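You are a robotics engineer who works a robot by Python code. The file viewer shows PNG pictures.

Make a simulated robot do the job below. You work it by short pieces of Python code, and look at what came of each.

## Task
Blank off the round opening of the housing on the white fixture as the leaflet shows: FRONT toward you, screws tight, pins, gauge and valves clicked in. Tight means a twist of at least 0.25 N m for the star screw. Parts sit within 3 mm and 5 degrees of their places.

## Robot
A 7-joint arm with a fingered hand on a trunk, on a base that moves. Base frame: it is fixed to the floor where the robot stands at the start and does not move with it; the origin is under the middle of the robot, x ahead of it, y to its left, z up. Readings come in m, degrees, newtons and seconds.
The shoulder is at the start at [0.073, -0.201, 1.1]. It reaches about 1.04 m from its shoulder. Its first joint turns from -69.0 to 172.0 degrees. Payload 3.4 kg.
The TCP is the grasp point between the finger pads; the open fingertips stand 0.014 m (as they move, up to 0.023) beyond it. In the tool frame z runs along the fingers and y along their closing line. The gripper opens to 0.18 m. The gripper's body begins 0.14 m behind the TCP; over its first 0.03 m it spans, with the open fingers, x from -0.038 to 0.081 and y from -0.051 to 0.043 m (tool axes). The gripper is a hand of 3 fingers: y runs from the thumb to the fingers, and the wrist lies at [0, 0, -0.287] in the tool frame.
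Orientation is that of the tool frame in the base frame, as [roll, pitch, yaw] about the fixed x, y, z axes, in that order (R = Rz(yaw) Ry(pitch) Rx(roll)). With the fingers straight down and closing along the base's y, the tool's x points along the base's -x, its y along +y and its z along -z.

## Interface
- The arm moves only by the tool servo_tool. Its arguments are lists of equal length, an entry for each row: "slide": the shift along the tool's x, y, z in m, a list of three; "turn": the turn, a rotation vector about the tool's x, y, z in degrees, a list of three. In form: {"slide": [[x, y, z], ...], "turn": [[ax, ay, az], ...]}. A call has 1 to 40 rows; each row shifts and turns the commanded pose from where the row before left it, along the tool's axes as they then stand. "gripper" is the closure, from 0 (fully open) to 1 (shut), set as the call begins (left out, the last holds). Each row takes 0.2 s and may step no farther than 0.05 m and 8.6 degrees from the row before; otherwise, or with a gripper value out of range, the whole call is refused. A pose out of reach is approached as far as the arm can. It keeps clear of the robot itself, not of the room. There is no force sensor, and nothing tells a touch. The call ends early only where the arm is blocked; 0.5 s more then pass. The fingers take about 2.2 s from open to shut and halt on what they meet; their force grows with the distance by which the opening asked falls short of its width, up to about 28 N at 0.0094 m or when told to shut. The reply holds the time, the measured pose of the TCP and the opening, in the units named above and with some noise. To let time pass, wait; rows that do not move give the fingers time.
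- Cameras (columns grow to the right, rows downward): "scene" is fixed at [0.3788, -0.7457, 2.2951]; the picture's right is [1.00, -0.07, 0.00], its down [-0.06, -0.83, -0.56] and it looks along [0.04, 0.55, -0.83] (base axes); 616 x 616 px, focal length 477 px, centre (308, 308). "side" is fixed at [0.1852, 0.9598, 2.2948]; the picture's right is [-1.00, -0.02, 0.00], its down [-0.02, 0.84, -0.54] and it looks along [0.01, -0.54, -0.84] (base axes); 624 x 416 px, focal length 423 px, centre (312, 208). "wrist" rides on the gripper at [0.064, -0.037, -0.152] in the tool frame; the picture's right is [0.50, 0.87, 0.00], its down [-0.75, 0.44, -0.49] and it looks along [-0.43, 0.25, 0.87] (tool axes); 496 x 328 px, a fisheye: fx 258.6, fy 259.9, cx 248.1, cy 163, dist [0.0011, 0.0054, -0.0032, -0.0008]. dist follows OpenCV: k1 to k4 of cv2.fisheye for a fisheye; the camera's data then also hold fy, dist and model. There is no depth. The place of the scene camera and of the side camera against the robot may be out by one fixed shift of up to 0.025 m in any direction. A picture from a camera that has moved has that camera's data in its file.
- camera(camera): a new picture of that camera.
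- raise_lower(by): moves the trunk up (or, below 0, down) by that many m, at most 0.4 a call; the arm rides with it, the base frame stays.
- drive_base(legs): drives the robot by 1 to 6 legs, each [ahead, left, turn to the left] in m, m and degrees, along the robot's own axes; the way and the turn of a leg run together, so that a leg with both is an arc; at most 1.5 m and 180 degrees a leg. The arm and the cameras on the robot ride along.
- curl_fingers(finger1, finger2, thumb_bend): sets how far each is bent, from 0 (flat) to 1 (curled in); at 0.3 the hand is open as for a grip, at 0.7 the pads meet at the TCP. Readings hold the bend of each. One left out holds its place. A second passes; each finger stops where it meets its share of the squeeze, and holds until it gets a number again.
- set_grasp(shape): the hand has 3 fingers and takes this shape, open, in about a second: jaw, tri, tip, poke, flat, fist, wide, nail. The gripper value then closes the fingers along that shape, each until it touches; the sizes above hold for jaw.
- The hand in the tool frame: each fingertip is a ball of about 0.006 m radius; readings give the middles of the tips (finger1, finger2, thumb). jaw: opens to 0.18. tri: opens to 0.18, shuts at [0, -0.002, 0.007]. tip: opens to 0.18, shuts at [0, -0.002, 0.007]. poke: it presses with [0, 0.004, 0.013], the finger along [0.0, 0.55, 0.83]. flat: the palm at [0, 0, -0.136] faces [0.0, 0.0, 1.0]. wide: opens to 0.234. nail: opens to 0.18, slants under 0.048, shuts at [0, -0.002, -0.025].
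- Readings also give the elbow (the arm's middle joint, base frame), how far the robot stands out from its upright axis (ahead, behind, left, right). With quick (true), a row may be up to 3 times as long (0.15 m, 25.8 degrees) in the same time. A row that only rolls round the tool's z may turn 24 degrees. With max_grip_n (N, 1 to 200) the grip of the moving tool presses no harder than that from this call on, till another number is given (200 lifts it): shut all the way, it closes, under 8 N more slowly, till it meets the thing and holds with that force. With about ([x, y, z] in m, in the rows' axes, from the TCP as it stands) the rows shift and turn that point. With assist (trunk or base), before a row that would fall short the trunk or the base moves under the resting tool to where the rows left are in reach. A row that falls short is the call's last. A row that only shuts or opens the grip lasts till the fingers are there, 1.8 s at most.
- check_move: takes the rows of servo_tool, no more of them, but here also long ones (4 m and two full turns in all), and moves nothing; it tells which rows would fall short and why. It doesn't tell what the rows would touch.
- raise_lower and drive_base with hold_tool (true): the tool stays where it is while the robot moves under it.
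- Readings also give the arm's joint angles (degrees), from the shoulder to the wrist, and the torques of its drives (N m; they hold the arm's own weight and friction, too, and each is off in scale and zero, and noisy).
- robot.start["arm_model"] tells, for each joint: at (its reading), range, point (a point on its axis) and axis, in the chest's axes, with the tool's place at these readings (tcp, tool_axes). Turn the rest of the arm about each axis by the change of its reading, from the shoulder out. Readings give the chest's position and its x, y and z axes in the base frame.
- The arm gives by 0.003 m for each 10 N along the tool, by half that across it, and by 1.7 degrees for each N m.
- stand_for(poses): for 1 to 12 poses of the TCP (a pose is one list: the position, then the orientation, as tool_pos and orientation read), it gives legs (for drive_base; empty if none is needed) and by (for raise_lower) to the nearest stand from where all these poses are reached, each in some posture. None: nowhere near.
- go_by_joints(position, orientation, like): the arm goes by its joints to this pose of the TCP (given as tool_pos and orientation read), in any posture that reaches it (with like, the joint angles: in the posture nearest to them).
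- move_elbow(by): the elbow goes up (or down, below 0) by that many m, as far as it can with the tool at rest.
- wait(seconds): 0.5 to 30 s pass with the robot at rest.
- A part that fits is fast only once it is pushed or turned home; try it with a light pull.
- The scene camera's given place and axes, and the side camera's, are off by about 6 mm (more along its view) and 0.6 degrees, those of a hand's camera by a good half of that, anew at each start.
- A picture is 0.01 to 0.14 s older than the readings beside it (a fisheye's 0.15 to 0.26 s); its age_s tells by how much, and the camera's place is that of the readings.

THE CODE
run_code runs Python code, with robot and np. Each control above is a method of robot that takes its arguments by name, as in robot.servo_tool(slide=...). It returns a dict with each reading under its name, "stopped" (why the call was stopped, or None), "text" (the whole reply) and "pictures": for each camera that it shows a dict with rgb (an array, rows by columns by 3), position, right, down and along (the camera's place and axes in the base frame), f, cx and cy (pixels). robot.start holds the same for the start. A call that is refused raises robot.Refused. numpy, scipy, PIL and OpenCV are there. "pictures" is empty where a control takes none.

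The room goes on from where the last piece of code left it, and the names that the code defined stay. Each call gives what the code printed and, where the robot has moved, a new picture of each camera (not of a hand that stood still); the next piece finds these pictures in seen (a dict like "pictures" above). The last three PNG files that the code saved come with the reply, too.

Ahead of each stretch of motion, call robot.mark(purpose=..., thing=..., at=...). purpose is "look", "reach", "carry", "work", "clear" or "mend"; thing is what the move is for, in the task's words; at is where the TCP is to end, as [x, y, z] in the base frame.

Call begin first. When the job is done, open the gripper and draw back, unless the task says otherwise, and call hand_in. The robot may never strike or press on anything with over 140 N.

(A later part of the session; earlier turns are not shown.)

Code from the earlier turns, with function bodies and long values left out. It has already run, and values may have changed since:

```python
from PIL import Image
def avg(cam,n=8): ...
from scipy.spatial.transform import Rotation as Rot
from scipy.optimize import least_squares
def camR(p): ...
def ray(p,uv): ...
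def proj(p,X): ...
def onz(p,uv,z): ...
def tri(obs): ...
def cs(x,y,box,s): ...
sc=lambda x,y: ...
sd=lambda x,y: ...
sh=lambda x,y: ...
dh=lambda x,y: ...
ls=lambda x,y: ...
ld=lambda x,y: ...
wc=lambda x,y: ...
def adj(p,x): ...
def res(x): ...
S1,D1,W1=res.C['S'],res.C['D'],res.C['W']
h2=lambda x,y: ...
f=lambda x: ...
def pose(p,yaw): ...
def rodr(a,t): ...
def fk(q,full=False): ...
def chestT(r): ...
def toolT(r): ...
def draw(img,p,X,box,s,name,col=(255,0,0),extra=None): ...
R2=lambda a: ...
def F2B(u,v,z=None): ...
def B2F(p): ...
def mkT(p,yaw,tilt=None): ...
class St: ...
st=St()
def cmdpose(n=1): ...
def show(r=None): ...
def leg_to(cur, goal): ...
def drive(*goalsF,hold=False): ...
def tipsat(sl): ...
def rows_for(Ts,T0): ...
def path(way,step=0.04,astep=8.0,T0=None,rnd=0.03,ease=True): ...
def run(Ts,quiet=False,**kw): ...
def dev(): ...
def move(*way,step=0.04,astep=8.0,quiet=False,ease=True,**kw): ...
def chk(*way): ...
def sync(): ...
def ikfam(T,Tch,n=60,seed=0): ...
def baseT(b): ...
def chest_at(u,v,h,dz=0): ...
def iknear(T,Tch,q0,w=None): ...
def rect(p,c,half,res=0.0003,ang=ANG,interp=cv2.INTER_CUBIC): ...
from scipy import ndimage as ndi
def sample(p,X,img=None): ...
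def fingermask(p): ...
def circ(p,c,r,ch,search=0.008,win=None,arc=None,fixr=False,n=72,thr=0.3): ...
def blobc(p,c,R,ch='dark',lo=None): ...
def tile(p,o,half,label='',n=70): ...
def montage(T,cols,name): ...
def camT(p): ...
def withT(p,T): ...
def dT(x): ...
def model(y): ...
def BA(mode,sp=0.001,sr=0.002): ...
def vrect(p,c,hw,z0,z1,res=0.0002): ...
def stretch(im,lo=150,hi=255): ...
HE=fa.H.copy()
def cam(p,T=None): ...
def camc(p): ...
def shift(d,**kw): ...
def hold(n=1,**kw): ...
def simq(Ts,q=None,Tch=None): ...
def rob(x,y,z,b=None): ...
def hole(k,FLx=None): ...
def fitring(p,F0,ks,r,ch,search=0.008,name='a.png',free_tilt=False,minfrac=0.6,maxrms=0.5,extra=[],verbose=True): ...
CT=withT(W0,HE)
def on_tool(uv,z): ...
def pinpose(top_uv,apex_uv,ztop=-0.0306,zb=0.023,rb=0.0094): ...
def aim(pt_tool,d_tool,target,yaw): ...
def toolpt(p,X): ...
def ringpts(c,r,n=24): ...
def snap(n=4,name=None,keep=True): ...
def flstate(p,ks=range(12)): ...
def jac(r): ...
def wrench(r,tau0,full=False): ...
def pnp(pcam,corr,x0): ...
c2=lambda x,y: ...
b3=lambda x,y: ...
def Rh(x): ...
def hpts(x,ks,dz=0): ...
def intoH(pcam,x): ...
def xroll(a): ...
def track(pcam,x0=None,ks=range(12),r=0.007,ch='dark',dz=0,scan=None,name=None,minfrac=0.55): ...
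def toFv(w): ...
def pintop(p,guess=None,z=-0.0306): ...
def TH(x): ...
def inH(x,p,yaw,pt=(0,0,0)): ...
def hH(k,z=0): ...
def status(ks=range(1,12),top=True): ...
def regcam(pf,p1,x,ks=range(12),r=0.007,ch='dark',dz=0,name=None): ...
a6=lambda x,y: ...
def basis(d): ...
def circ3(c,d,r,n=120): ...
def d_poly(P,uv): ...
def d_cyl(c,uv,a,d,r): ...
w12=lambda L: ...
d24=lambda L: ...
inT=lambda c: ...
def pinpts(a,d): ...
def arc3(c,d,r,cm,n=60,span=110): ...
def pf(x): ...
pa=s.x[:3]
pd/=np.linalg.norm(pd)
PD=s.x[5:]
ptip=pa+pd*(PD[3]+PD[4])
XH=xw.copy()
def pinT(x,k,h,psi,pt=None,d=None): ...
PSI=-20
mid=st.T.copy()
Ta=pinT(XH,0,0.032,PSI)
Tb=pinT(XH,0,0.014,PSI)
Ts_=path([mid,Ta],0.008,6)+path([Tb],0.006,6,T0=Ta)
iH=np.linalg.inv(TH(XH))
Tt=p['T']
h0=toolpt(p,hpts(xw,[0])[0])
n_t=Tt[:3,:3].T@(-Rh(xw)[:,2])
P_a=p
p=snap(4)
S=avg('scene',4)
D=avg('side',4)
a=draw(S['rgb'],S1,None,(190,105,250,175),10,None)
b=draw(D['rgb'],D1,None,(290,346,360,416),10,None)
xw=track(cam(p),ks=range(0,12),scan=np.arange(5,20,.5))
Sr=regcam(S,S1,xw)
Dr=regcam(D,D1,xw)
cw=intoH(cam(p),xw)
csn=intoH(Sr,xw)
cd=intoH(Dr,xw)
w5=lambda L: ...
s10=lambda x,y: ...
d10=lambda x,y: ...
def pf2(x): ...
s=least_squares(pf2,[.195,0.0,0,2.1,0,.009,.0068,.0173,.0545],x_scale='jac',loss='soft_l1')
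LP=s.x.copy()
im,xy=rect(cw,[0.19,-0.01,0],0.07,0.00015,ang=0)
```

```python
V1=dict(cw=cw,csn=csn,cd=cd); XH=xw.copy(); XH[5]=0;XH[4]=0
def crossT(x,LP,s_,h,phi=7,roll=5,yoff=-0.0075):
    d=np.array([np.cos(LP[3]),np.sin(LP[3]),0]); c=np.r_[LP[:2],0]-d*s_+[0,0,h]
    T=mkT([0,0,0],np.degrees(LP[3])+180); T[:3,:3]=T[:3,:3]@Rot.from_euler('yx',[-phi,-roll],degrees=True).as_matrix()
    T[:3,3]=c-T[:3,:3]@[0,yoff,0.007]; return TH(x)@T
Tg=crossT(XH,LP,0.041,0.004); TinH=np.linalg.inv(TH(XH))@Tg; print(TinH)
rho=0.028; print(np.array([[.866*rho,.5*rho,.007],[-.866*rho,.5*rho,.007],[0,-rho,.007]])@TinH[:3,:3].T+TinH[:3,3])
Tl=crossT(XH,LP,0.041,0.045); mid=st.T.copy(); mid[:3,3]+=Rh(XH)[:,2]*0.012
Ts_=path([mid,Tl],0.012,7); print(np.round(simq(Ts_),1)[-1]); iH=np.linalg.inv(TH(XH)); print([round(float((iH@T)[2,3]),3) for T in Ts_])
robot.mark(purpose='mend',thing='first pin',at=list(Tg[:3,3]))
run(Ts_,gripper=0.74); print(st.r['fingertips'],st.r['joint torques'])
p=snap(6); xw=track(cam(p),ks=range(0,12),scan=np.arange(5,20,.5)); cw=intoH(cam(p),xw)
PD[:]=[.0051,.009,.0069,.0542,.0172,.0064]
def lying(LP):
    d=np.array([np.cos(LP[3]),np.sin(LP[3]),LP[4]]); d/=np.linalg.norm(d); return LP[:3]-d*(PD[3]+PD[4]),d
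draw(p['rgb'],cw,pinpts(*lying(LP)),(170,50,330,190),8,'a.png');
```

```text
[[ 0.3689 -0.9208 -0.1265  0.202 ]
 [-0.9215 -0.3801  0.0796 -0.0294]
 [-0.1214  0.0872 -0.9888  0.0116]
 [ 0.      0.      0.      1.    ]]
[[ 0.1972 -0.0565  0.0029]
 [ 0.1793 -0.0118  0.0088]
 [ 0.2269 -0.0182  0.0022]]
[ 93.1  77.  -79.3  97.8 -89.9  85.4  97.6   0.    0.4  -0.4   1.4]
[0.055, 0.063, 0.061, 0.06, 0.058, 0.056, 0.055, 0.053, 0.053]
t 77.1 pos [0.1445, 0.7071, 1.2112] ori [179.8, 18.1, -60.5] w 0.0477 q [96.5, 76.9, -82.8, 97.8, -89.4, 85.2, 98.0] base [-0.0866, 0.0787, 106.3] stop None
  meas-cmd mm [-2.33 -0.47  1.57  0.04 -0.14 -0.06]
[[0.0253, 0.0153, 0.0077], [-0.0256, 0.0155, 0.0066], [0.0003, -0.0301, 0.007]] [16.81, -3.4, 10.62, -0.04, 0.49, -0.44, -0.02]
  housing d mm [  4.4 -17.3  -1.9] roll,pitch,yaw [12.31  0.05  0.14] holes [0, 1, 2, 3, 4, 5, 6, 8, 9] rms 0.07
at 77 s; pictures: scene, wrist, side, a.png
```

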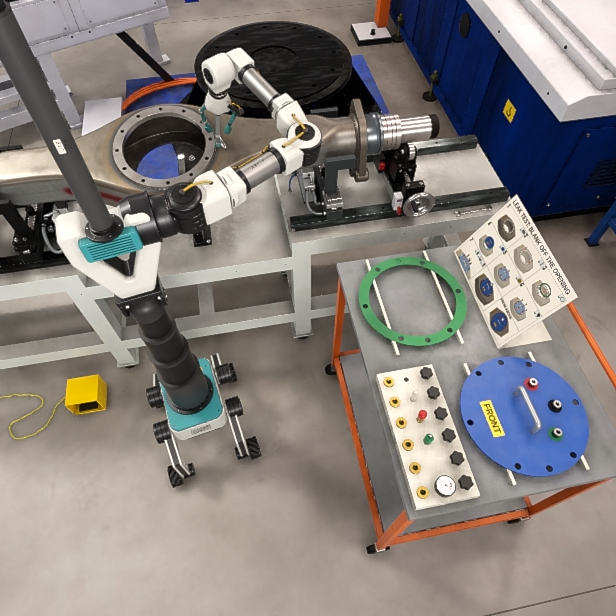

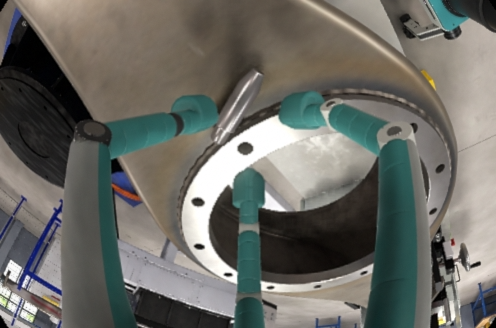

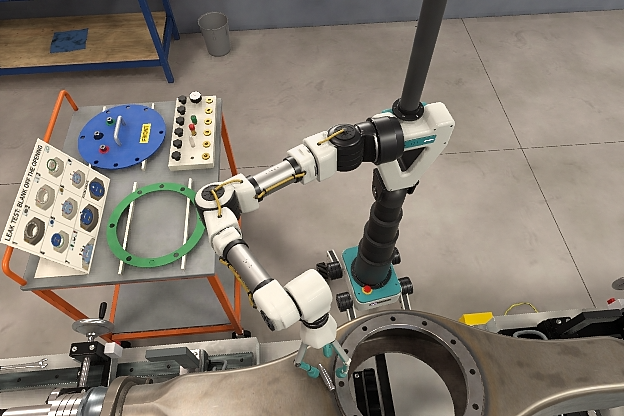

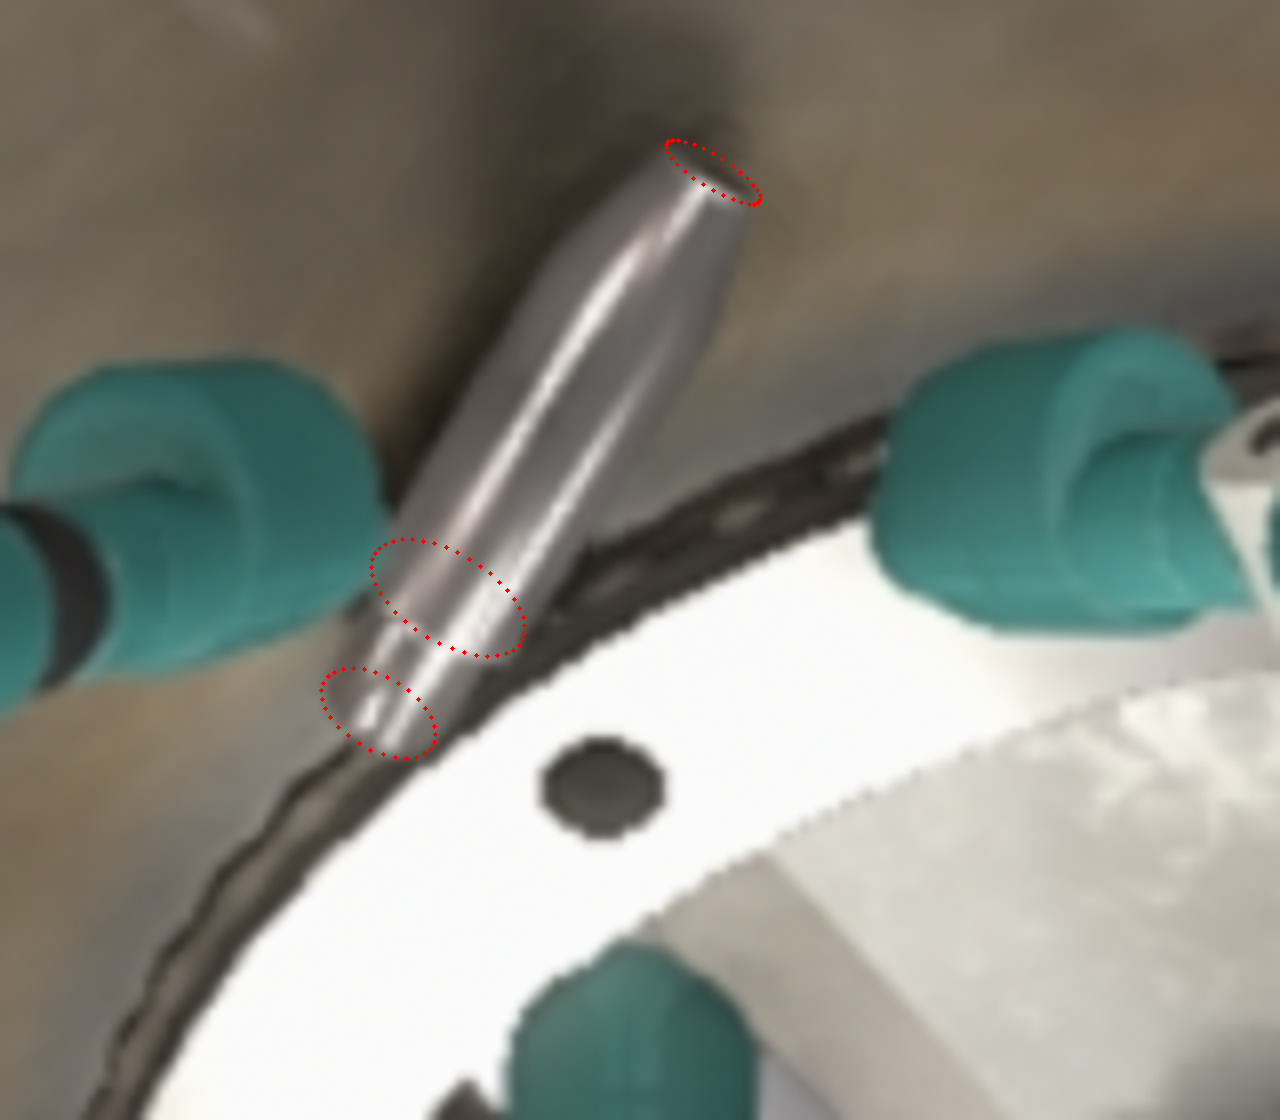

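```python
cw2=cw; cw=V1['cw']; csn=V1['csn']; cd=V1['cd']; w8=lambda L:[cs(x,y,(170,50),8) for x,y in L]
def pf3(x):
    tip=x[:3]; d=np.array([np.cos(x[3]),np.sin(x[3]),x[4]]); d/=np.linalg.norm(d); rb,rs,Ls,L1=x[5:]; r=list(pf2(x))
    r+=[d_cyl(cw2,u,tip,d,rb)/.4 for u in w8([(540,268),(470,385),(400,505),(688,368),(620,470),(575,545)])]
    r+=list((proj(cw2,tip-d*(Ls+L1))[0]-w8([(708,176)])[0])/.4)
    r+=[d_poly(proj(cw2,arc3(tip,d,rs*.92,cw2)),u)/.5 for u in w8([(350,742),(400,760)])]
    return np.array(r)
s=least_squares(pf3,LP,x_scale='jac',loss='soft_l1'); LP=s.x.copy(); print(LP,np.degrees(LP[3])); print(np.sqrt(np.diag(np.linalg.inv(s.jac.T@s.jac))))
XH=xw.copy(); tau0=st.r['joint torques']
zc=LP[2]-LP[4]*0.039; print('pin centre height',zc)
Tg=crossT(XH,LP,0.039,zc+0.004); move(Tg,step=0.012,gripper=0.765)
p=snap(4); xw=track(cam(p),ks=range(0,12)); cw=intoH(cam(p),xw); F=wrench(st.r,tau0)[0]; print('F',toFv(F))
TinH=np.linalg.inv(TH(xw))@p['T']; print(np.array(st.r['fingertips'])@TinH[:3,:3].T+TinH[:3,3]); a_,d_=lying(LP); iT=np.linalg.inv(TinH); print('pin in tool',(iT@np.r_[a_+d_*0.032,1])[:3],iT[:3,:3]@d_)
draw(p['rgb'],cw,pinpts(*lying(LP)),(170,70,330,210),7,'a.png');
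```

```text
[ 0.1923  0.0122  0.0018  1.9688 -0.0731  0.0088  0.0069  0.0175  0.0538] 112.80206357761678
[0.0005 0.0006 0.001  0.0087 0.0337 0.0001 0.0002 0.0006 0.0006]
pin centre height 0.004687782720673825
t 78.7 pos [0.1449, 0.7163, 1.1744] ori [179.8, 18.1, -60.0] w 0.0413 q [92.9, 77.0, -84.0, 97.2, -90.5, 80.6, 96.7] base [-0.0866, 0.0787, 106.3] stop None
  meas-cmd mm [-1.67  0.14  0.   -0.22 -0.13 -0.06]
  housing d mm [  3.2 -16.1  -1.2] roll,pitch,yaw [12.56  0.13 -0.06] holes [1, 2, 3, 4, 5, 6, 8, 9, 10] rms 0.2
F [-0.1375  0.3526 -0.397 ]
[[ 0.1974 -0.0548  0.0067]
 [ 0.1795 -0.0111  0.014 ]
 [ 0.2256 -0.0171  0.0061]]
pin in tool [-0.0003 -0.0071  0.0111] [-0.9819 -0.0095  0.1891]
at 79 s; pictures: scene, wrist, side, a.png
```

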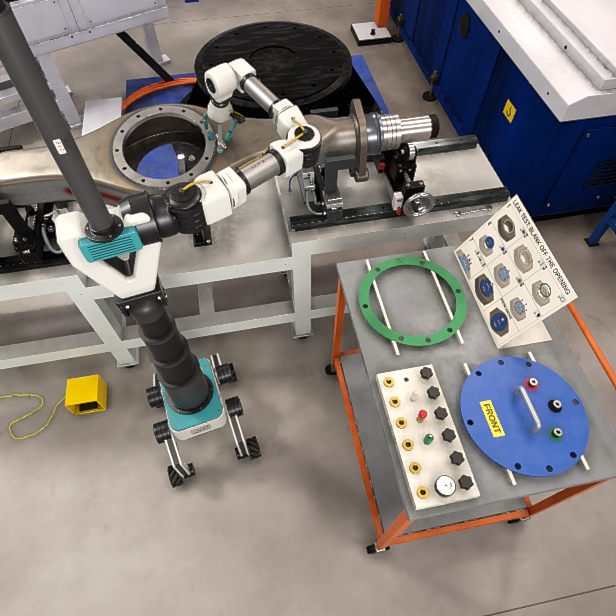

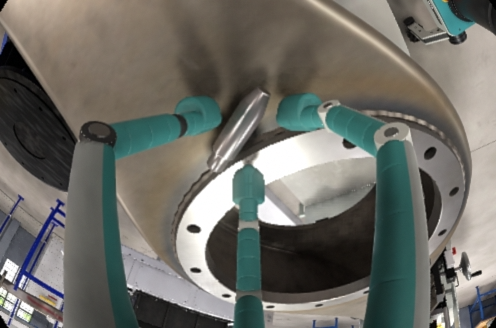

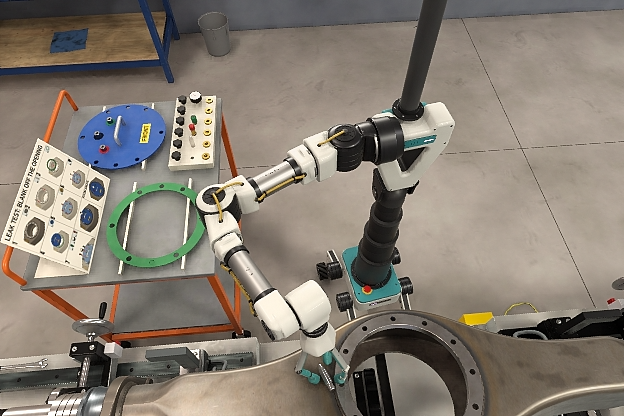

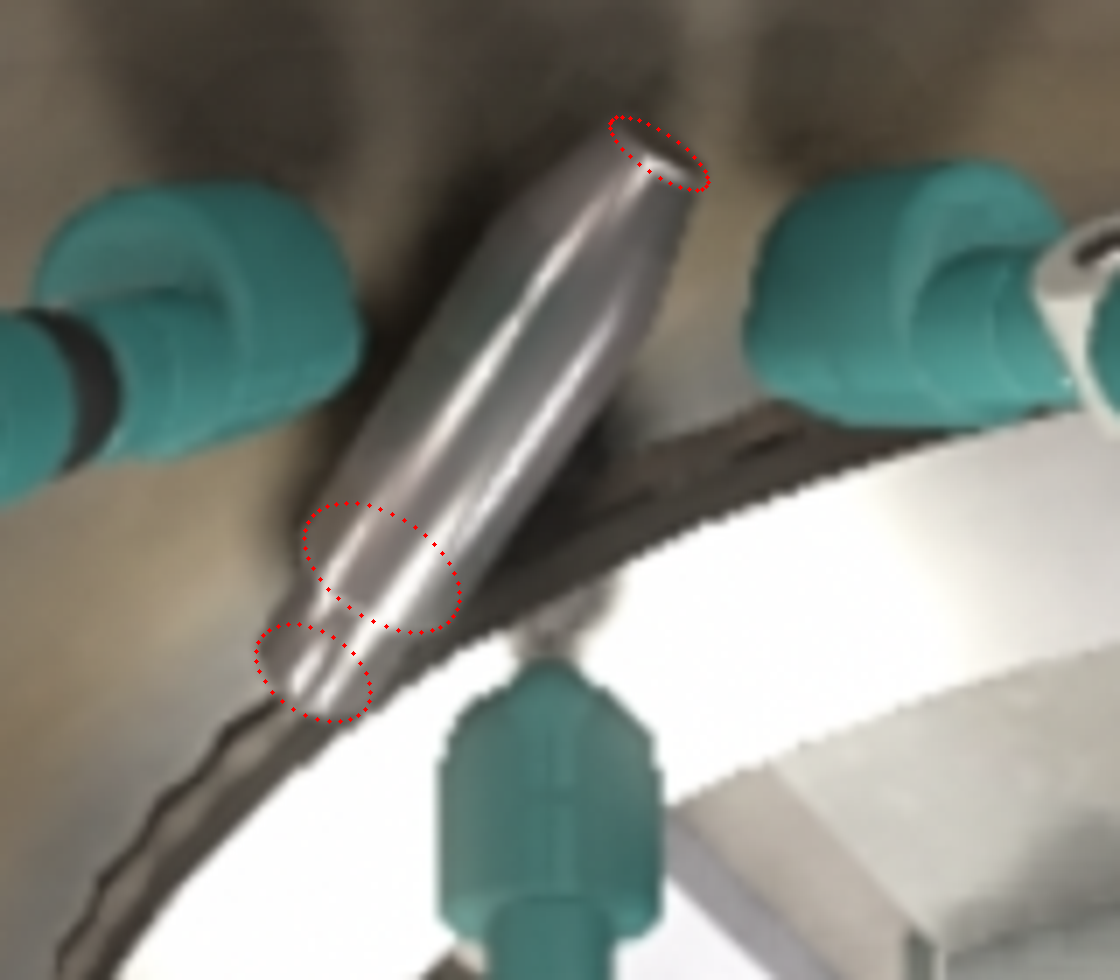

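```python
NH=Rh(XH)[:,2]
def Fnow(n=1):
    ts=[st.r['joint torques']]
    r=dict(st.r); r['joint torques']=np.mean(ts,0); return wrench(r,tau0)[0]
tau0=st.r['joint torques']
for dz in (0.003,0.002,0.002,0.002):
    shift(-NH*dz,step=0.002,quiet=True); F=Fnow(); print(dz,np.round(toFv(F),1),st.r['fingertips'],st.r['joint torques'])
    if F@NH>2.5: break
p=snap(4); xw=track(cam(p),ks=range(1,12)); cw=intoH(cam(p),xw)
TinH=np.linalg.inv(TH(xw))@p['T']; print(np.array(st.r['fingertips'])@TinH[:3,:3].T+TinH[:3,3]); iT=np.linalg.inv(TinH); print('pin in tool',(iT@np.r_[a_+d_*0.032,1])[:3])
draw(p['rgb'],cw,pinpts(*lying(LP)),(170,70,330,210),7,'a.png');
```

```text
0.003 [ 0.  -0.3  0.4] [[0.024, 0.0143, 0.0081], [-0.0238, 0.0144, 0.0064], [0.0001, -0.0263, 0.0079]] [16.4, -2.77, 10.53, -0.67, 0.52, -0.43, 0.04]
0.002 [ 0.2 -0.4  0.2] [[0.024, 0.0143, 0.0081], [-0.0238, 0.0144, 0.0064], [0.0001, -0.0263, 0.0079]] [15.98, -2.11, 10.97, -0.14, 0.56, -0.51, 0.06]
0.002 [ 0.2 -0.4  0.6] [[0.024, 0.0143, 0.0081], [-0.0238, 0.0144, 0.0064], [0.0001, -0.0263, 0.0079]] [15.99, -1.32, 10.47, -0.04, 0.55, -0.5, -0.02]
0.002 [-0.  -0.6  3.3] [[0.024, 0.0143, 0.0081], [-0.0238, 0.0144, 0.0064], [0.0001, -0.0263, 0.0079]] [14.23, -1.68, 9.44, -0.65, 0.32, -0.25, -0.04]
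  housing d mm [  2.8 -17.6  -2.3] roll,pitch,yaw [12.57  0.01 -0.04] holes [1, 2, 3, 4, 5, 8, 9, 10] rms 0.07
[[ 0.198  -0.0534 -0.002 ]
 [ 0.1801 -0.0096  0.0054]
 [ 0.2262 -0.0157 -0.0026]]
pin in tool [-0.0002 -0.0052  0.0025]
at 82 s; pictures: scene, wrist, side, a.png
```

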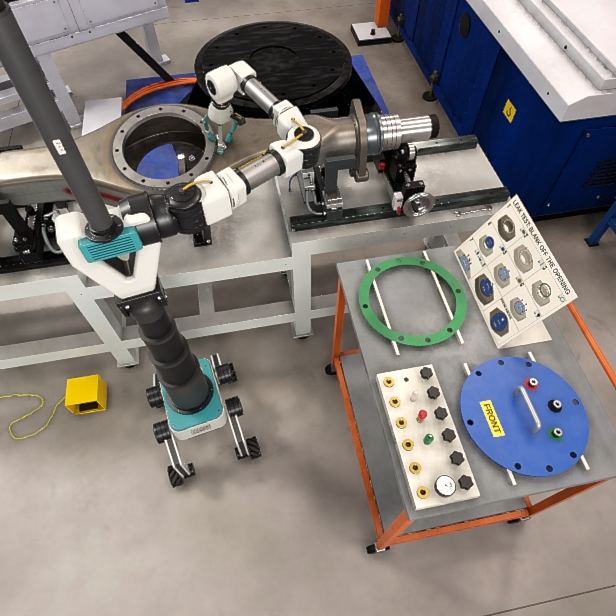

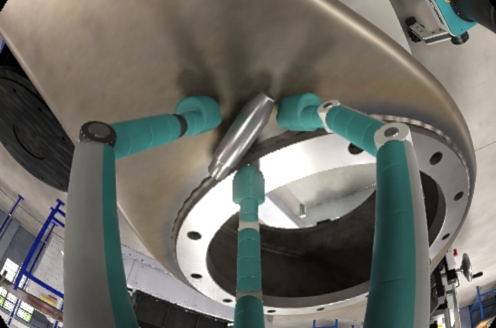

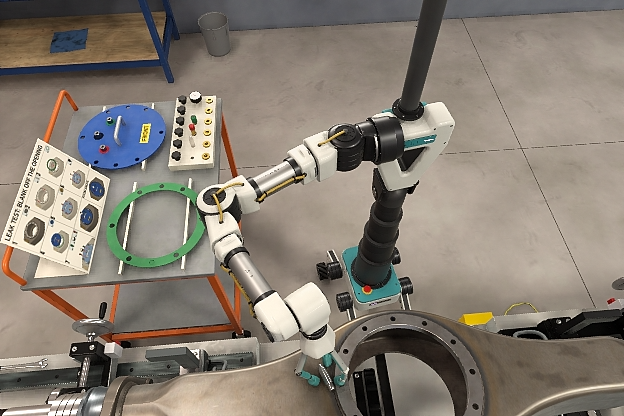

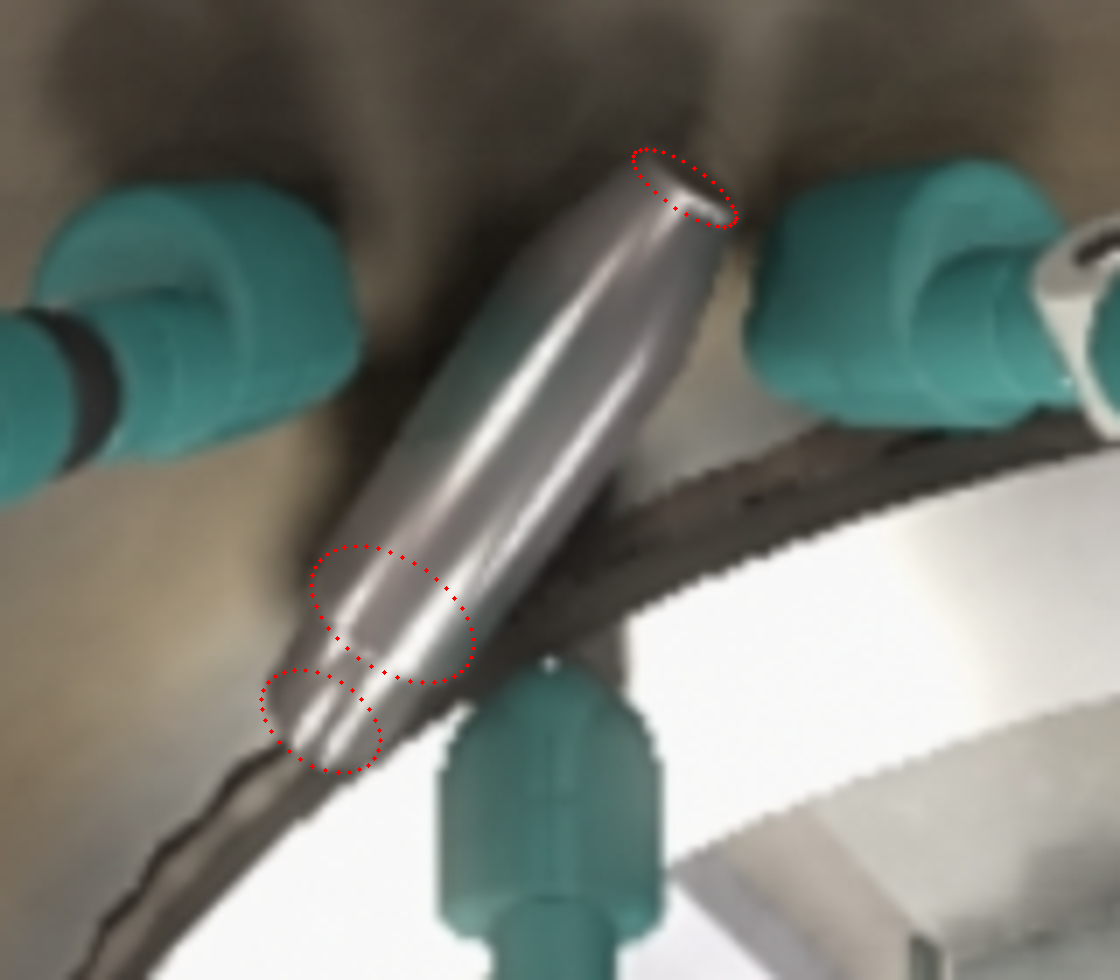

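```python
shift(NH*0.001+st.T[:3,1]*0.0012,gripper=0.81)
hold(1,gripper=1.0,max_grip_n=10); print(st.r['fingertips'],st.r['bend'],np.round(toFv(Fnow()),1))
p=snap(4); xw=track(cam(p),ks=range(1,12)); cw=intoH(cam(p),xw)
draw(p['rgb'],cw,pinpts(*lying(LP)),(170,70,330,210),7,'a.png');
```

```text
t 82.9 pos [0.1443, 0.7174, 1.1661] ori [179.8, 18.2, -60.0] w 0.0334 q [92.0, 77.0, -84.2, 97.1, -90.9, 79.6, 96.7] base [-0.0865, 0.0787, 106.3] stop None
  meas-cmd mm [-1.03  0.15 -0.49 -0.13 -0.08 -0.06]
t 83.8 pos [0.1441, 0.7177, 1.1664] ori [179.8, 18.3, -60.0] w 0.0251 q [92.0, 76.9, -84.2, 97.2, -90.9, 79.5, 96.7] base [-0.0866, 0.0787, 106.3] stop None
  meas-cmd mm [-1.23  0.45 -0.19 -0.04 -0.03 -0.06]
[[0.0144, 0.009, 0.008], [-0.0155, 0.0079, 0.0067], [-0.0001, -0.0209, 0.0061]] [0.65, 0.65, 0.63] [ 1.  -0.4  1.8]
  housing d mm [  2.  -16.8  -0.8] roll,pitch,yaw [12.63  0.1  -0.02] holes [1, 2, 3, 4, 5, 8, 9, 10] rms 0.09
at 84 s; pictures: scene, wrist, side, a.png
```

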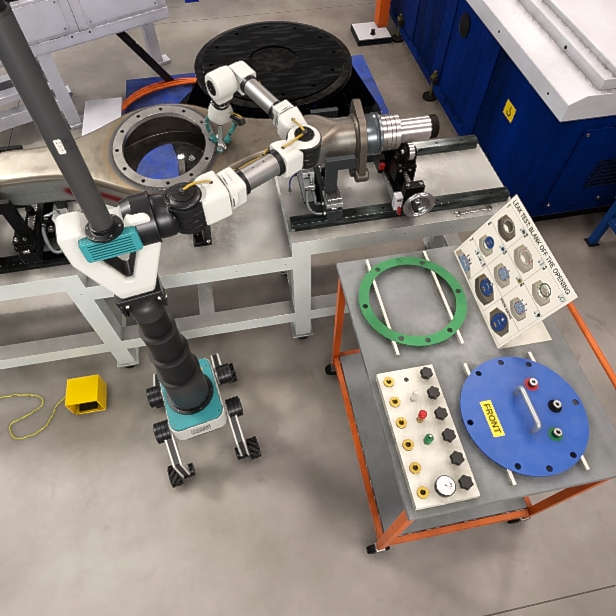

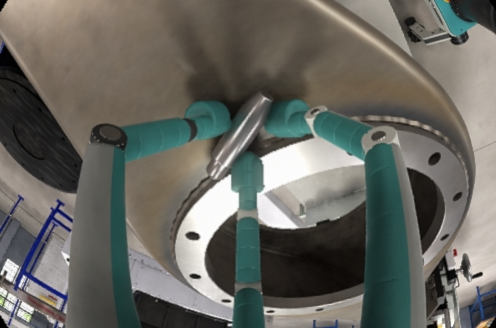

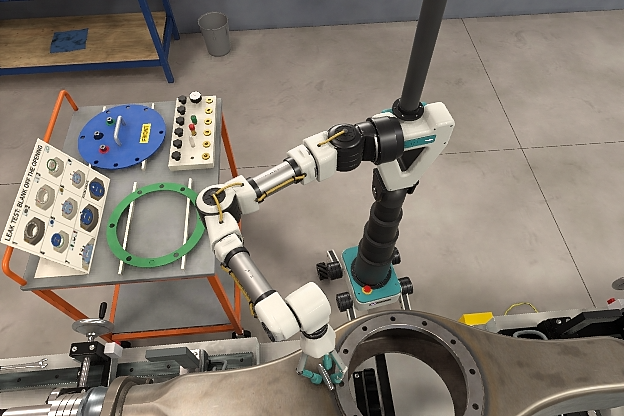

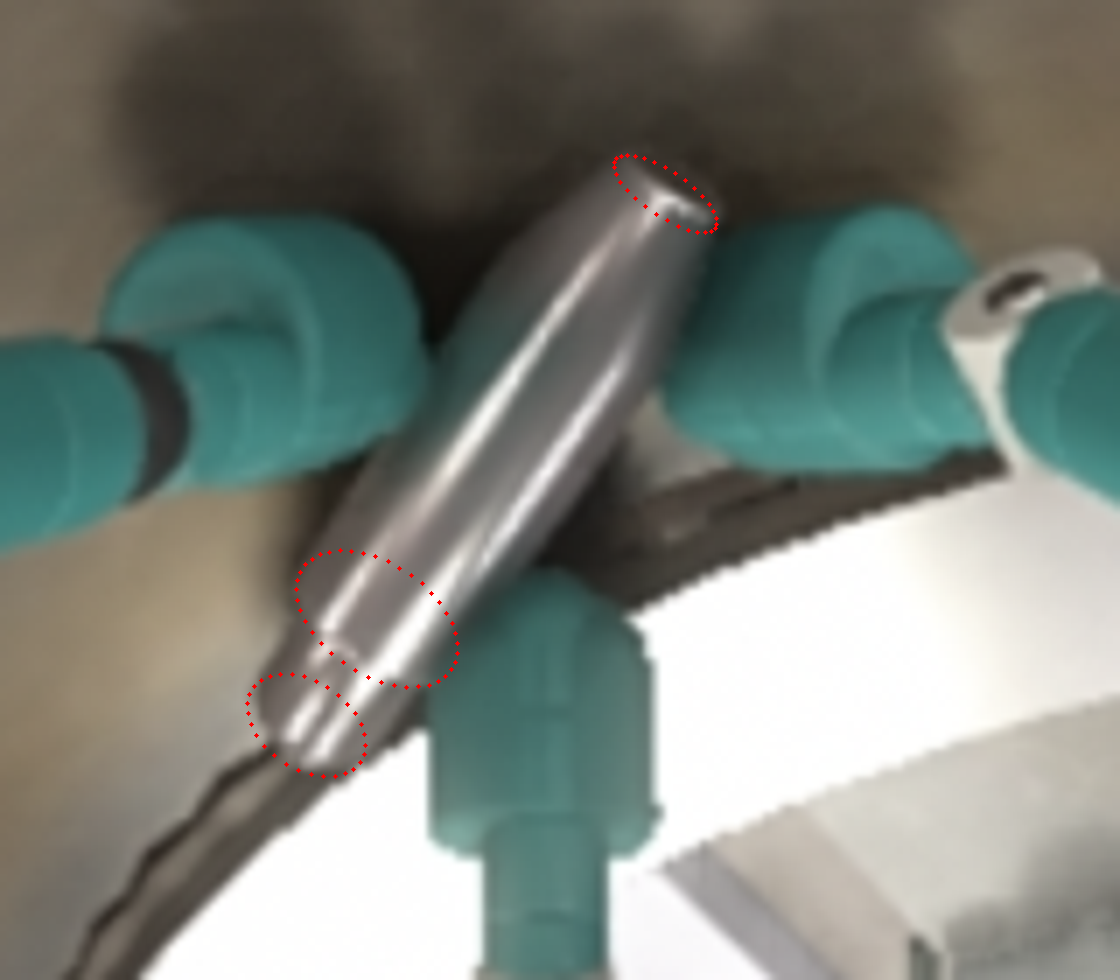

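```python
PG=p; TinH=np.linalg.inv(TH(xw))@p['T']; iT=np.linalg.inv(TinH); pa=(iT@np.r_[a_,1])[:3]; pd=iT[:3,:3]@d_; ptip=pa+pd*(PD[3]+PD[4]); print(pa,pd,ptip)
robot.mark(purpose='carry',thing='first pin',at=list(hpts(XH,[6],0.025)[0]))
shift(NH*0.008,step=0.003); print(st.r['fingertips'],st.r['bend'])
p=snap(4); CT=withT(p,HE); a=draw(p['rgb'],CT,pinpts(pa,pd),(190,80,310,200),6,None)
st.r=robot.wait(seconds=1.0); print(st.r['fingertips'],st.r['bend'])
p=snap(4); b=draw(p['rgb'],CT,pinpts(pa,pd),(190,80,310,200),6,None); Image.fromarray(np.hstack([a,b])).save('a.png')
```

```text
[ 0.0299 -0.006  -0.0033] [-0.9821 -0.0089  0.1882] [-0.0402 -0.0066  0.0101]
t 85.9 pos [0.1439, 0.7164, 1.1733] ori [179.8, 18.2, -60.0] w 0.0226 q [92.5, 76.9, -83.6, 97.2, -90.6, 80.6, 96.7] base [-0.0866, 0.0787, 106.3] stop None
  meas-cmd mm [-1.63  0.85 -1.1  -0.13 -0.08 -0.06]
[[0.0076, 0.0059, 0.0062], [-0.0083, 0.0049, 0.0055], [-0.0001, -0.0202, 0.0069]] [0.69, 0.69, 0.63]
[[0.0057, 0.0059, 0.0059], [-0.0081, 0.0039, 0.005], [0.0003, -0.0206, 0.0071]] [0.7, 0.69, 0.63]
at 87 s; pictures: scene, wrist, side, a.png
```

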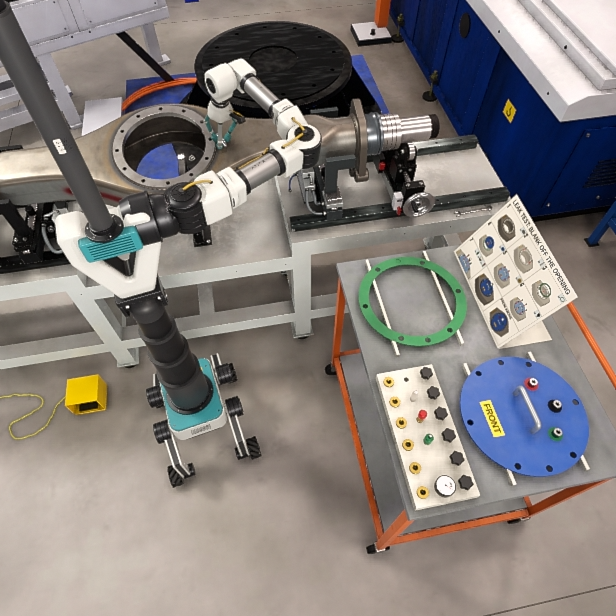

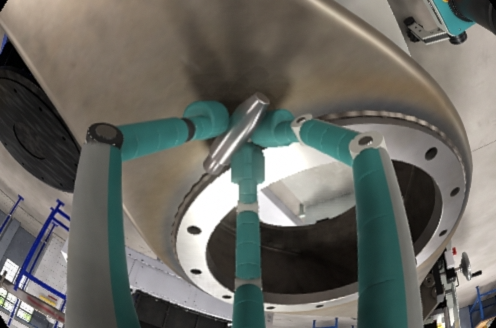

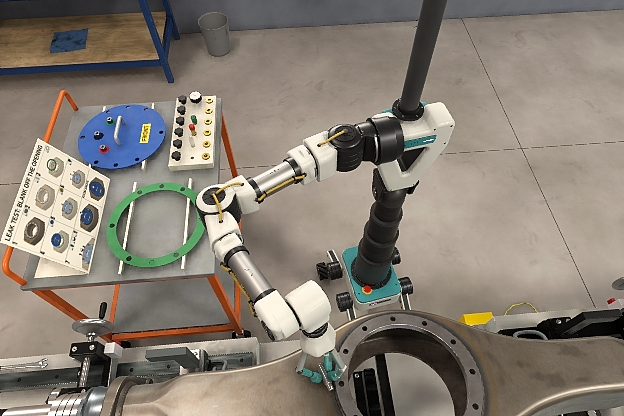

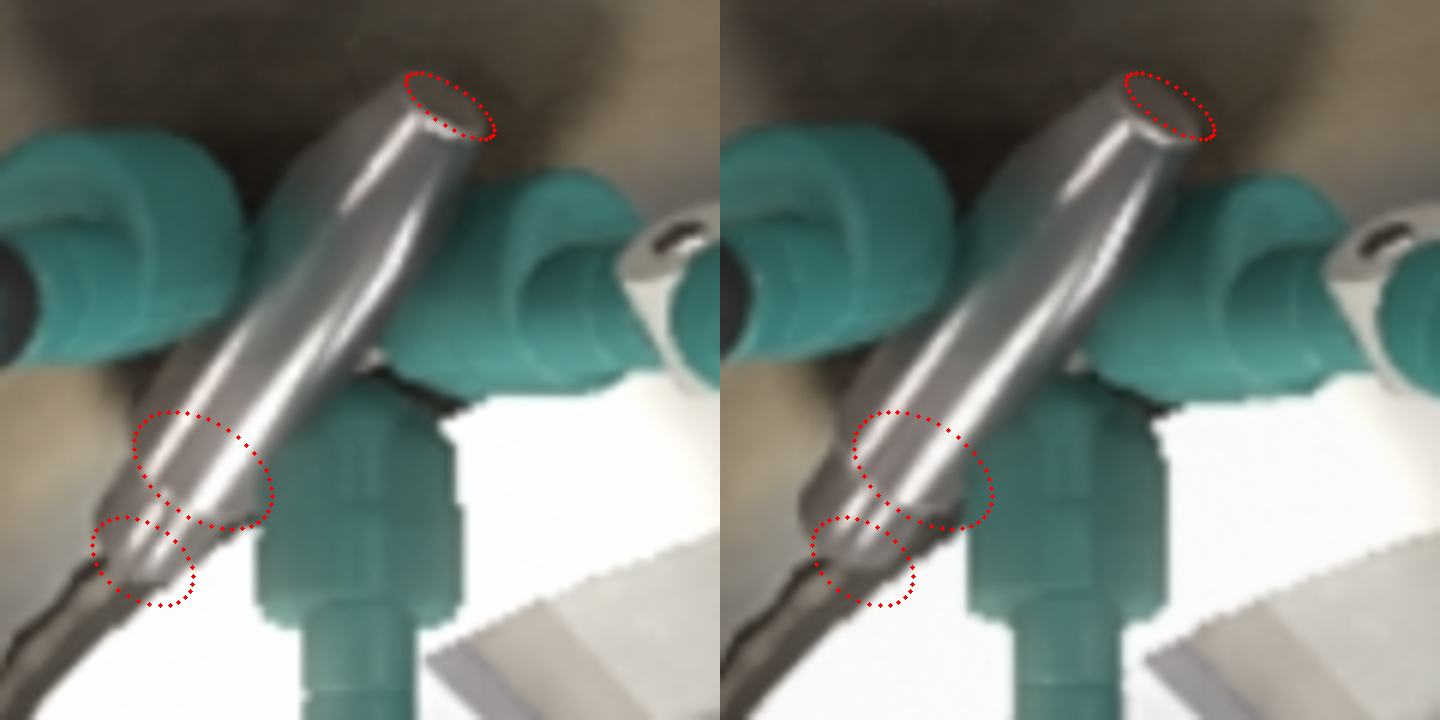

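```python
ims=[draw(p['rgb'],CT,None,(195,85,285,185),5,None)]
for i in range(2):
    st.r=robot.wait(seconds=1.0); print(st.r['time_s'],st.r['fingertips'],st.r['bend'],st.r['grip_width'])
    p=snap(4); ims.append(draw(p['rgb'],CT,None,(195,85,285,185),5,None))
Image.fromarray(np.hstack(ims)).save('a.png')
S=avg('scene',4); D=avg('side',4)
a=draw(S['rgb'],S1,None,(195,115,245,165),12,None); b=draw(D['rgb'],D1,None,(300,352,350,402),12,None); Image.fromarray(np.hstack([a,b])).save('b.png')
```

```text
87.9 [[0.0057, 0.0059, 0.0059], [-0.0081, 0.0039, 0.005], [0.0003, -0.0206, 0.0071]] [0.7, 0.69, 0.63] 0.0221
88.9 [[0.0057, 0.0059, 0.0059], [-0.0081, 0.0039, 0.005], [0.0003, -0.0206, 0.0071]] [0.7, 0.69, 0.63] 0.0221
at 89 s; pictures: scene, wrist, side, a.png, b.png
```

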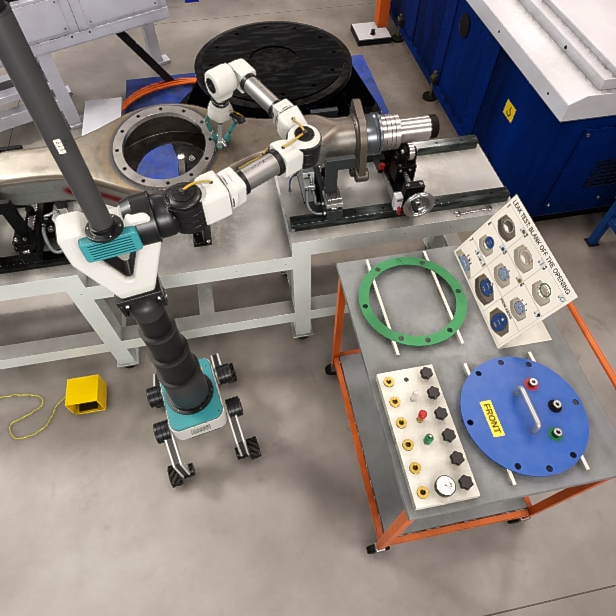

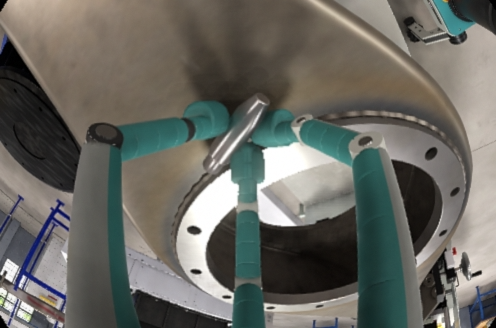

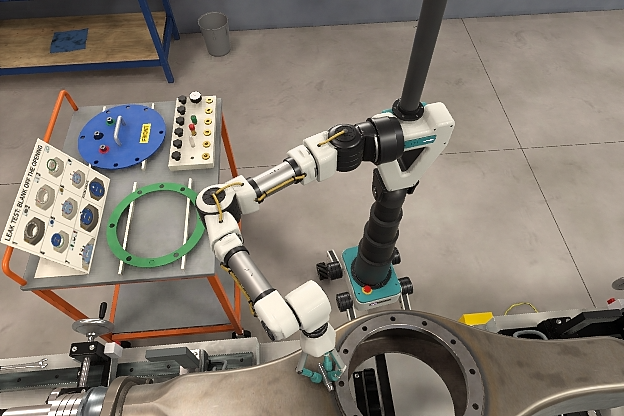

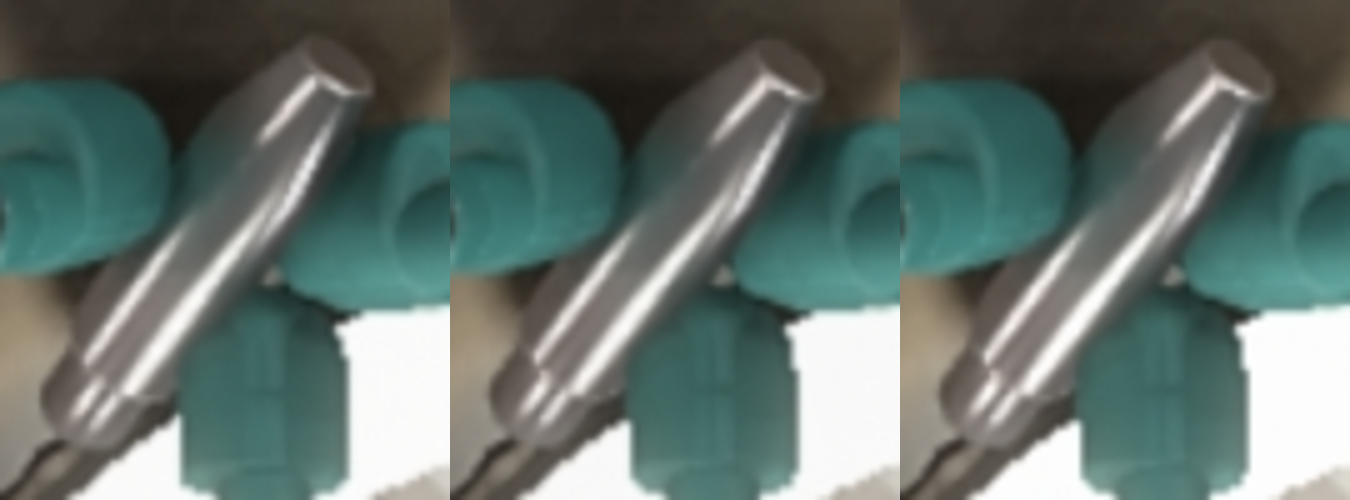

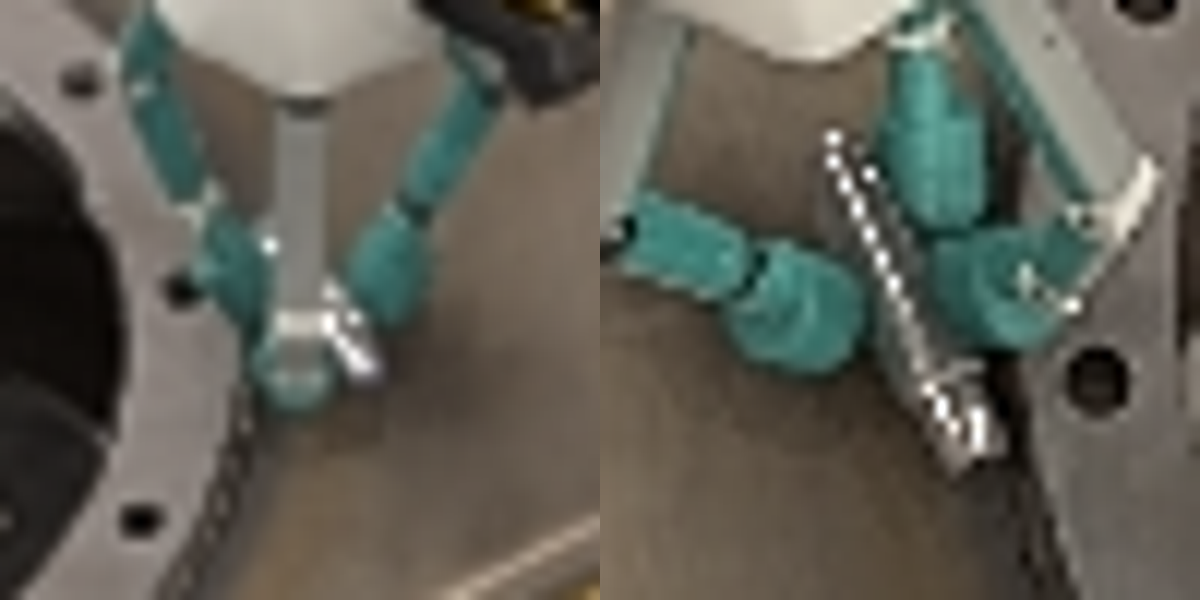

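```python
PINPROF=[(0,.0051),(.018,.0089),(.054,.0089),(.0541,.0069),(.0705,.0069),(.0715,.006)]
def sil(c,a,d,prof,ds=0.002):
    "silhouette points of a turned part: 3D points, for camera c"
    P=[];N=[]
    for (s0,r0),(s1,r1) in zip(prof[:-1],prof[1:]):
        if s1-s0<0.002: continue
        sl=(r1-r0)/(s1-s0)
        for s_ in np.arange(s0+0.001,s1,ds):
            r_=r0+sl*(s_-s0); cc=a+d*s_; w=c['position']-cc; wa=w@d; e=w-d*wa; we=np.linalg.norm(e); e/=we; f_=np.cross(d,e)
            ca=(r_+sl*wa)/we
            if abs(ca)>=1: continue
            for sg in (1,-1):
                n=e*ca+sg*f_*np.sqrt(1-ca*ca); P.append(cc+n*r_); N.append(n-d*sl)
    def ring(s_,r_,span,out):
        cc=a+d*s_; w=c['position']-cc; e=w-d*(w@d); e/=np.linalg.norm(e); f_=np.cross(d,e)
        for t in np.radians(span):
            n=e*np.cos(t)+f_*np.sin(t); P.append(cc+n*r_); N.append(np.cross(np.cross(d,n),c['position']-cc-n*r_))
    ring(prof[0][0],prof[0][1],np.arange(110,251,20),-1); ring(prof[-1][0],prof[-1][1],np.arange(-70,71,20),1)
    P=np.array(P); N=np.array(N); N/=np.linalg.norm(N,axis=1,keepdims=True); return P,N
def fitrev(cams,a,d,prof,prior=None,it=6,w0=4.0,sig=None):
    x=np.zeros(5); e,f_=basis(d); mid=prof[-1][0]/2; m0=a+d*mid
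    def ad(x):
        dd=d+e*x[3]+f_*x[4]; dd=dd/np.linalg.norm(dd); return m0+x[:3]-dd*mid,dd
    G=[]
    for c in cams:
        I=c['rgb'].astype(np.float32); g=I.mean(-1,keepdims=True); G.append(np.concatenate([np.log(g+10)*60,(I-g)/(g+10)*250],-1))
    for k in range(it):
        tg=[]
        for ci,(c,I) in enumerate(zip(cams,G)):
            P,N=sil(c,*ad(x),prof); uv=proj(c,P); n2=proj(c,P+N*1e-4)-uv; n2/=np.linalg.norm(n2,axis=1,keepdims=True)
            w=max(w0*0.65**k,1.2)*(1 if c.get('model')=='fisheye' else 0.45); t=np.linspace(-w,w,25); U=uv[:,None]+n2[:,None]*t[None,:,None]
            smp=lambda U:np.stack([ndi.map_coordinates(I[...,j],[U[...,1],U[...,0]],order=1) for j in range(4)],-1)
            g=np.linalg.norm(smp(U+n2[:,None]*.6)-smp(U-n2[:,None]*.6),axis=-1); j=g.argmax(1); ok=(j>0)&(j<24)&(g.max(1)>5)
            Wt=np.clip(g-0.7*g.max(1,keepdims=True),0,None)*(np.abs(t[None]-t[j][:,None])<1.2); te=(Wt*t).sum(1)/np.maximum(Wt.sum(1),1e-9)
            tg.append((uv+n2*te[:,None],n2,ok,len(P)))
        def f(x):
            r=[]
            for c,(E,n2,ok,n) in zip(cams,tg):
                P,_=sil(c,*ad(x),prof)
                r+=list(((proj(c,P)-E)*n2).sum(1)[ok]/(0.4 if c.get('model')=='fisheye' else 0.5)) if len(P)==n else [3.]*ok.sum()
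            return np.r_[r,x[:3]/0.01,x[3:]/0.3,prior(*ad(x)) if prior else []]
        s_=least_squares(f,x,loss='cauchy',x_scale=[.001]*3+[.02]*2); x=s_.x
    sdv=np.sqrt(np.diag(np.linalg.inv(s_.jac.T@s_.jac))); aa,dd=ad(x)
    print('  fit top',np.round(aa*1000,1),'dir',dd,'tip',np.round((aa+dd*prof[-1][0])*1000,1),'sd',np.round(sdv[:3]*1000,1),np.round(np.degrees(sdv[3:]),1),'med res',round(float(np.median(np.abs(s_.fun))),2))
    return aa,dd
def drawrev(c,a,d,prof,box,s_,extra=None):
    P=sil(c,a,d,prof)[0]
    return draw(c['rgb'],c,P if extra is None else np.vstack([P,extra]),box,s_,None)
CT=withT(PG,HE); a1,d1=fitrev([CT],pa,pd,PINPROF); im0=drawrev(CT,a1,d1,PINPROF,(195,85,285,185),5)
d2=np.array([-0.94,-0.02,0.34]); a2=np.array([0.027,-0.006,-0.008])
CT=withT(p,HE); a2,d2=fitrev([CT],a2,d2/np.linalg.norm(d2),PINPROF); im1=drawrev(CT,a2,d2,PINPROF,(195,85,285,185),5)
shift(NH*0.012,step=0.003); print(st.r['fingertips'])
p=snap(4); CT=withT(p,HE); a3,d3=fitrev([CT],a2,d2,PINPROF); im2=drawrev(CT,a3,d3,PINPROF,(195,85,285,185),5)
Image.fromarray(np.hstack([im0,im1,im2])).save('a.png')
```

```text
fit top [ 32.1  -7.3 -10. ] dir [-0.9732  0.0021  0.2298] tip [-37.4  -7.2   6.4] sd [0.3 0.2 1. ] [0.2 0.9] med res 0.62
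  fit top [15.4  4.9 47.7] dir [-0.9815 -0.1177 -0.151 ] tip [-54.8  -3.5  36.9] sd [0.4 0.4 2.1] [0.4 7.6] med res 0.74
t 90.4 pos [0.1448, 0.7131, 1.1878] ori [179.8, 18.2, -60.0] w 0.0221 q [93.4, 77.0, -82.7, 97.5, -90.2, 82.4, 97.0] base [-0.0866, 0.0787, 106.3] stop None
  meas-cmd mm [-1.04  0.09  1.68 -0.13 -0.08 -0.06]
[[0.0057, 0.0059, 0.0059], [-0.0081, 0.0039, 0.005], [0.0003, -0.0206, 0.0071]]
  fit top [13.1  9.7 55.4] dir [-0.9817 -0.1844 -0.0466] tip [-57.1  -3.5  52. ] sd [0.8 0.6 3. ] [0.4 5.1] med res 0.83
at 90 s; pictures: scene, wrist, side, a.png
```

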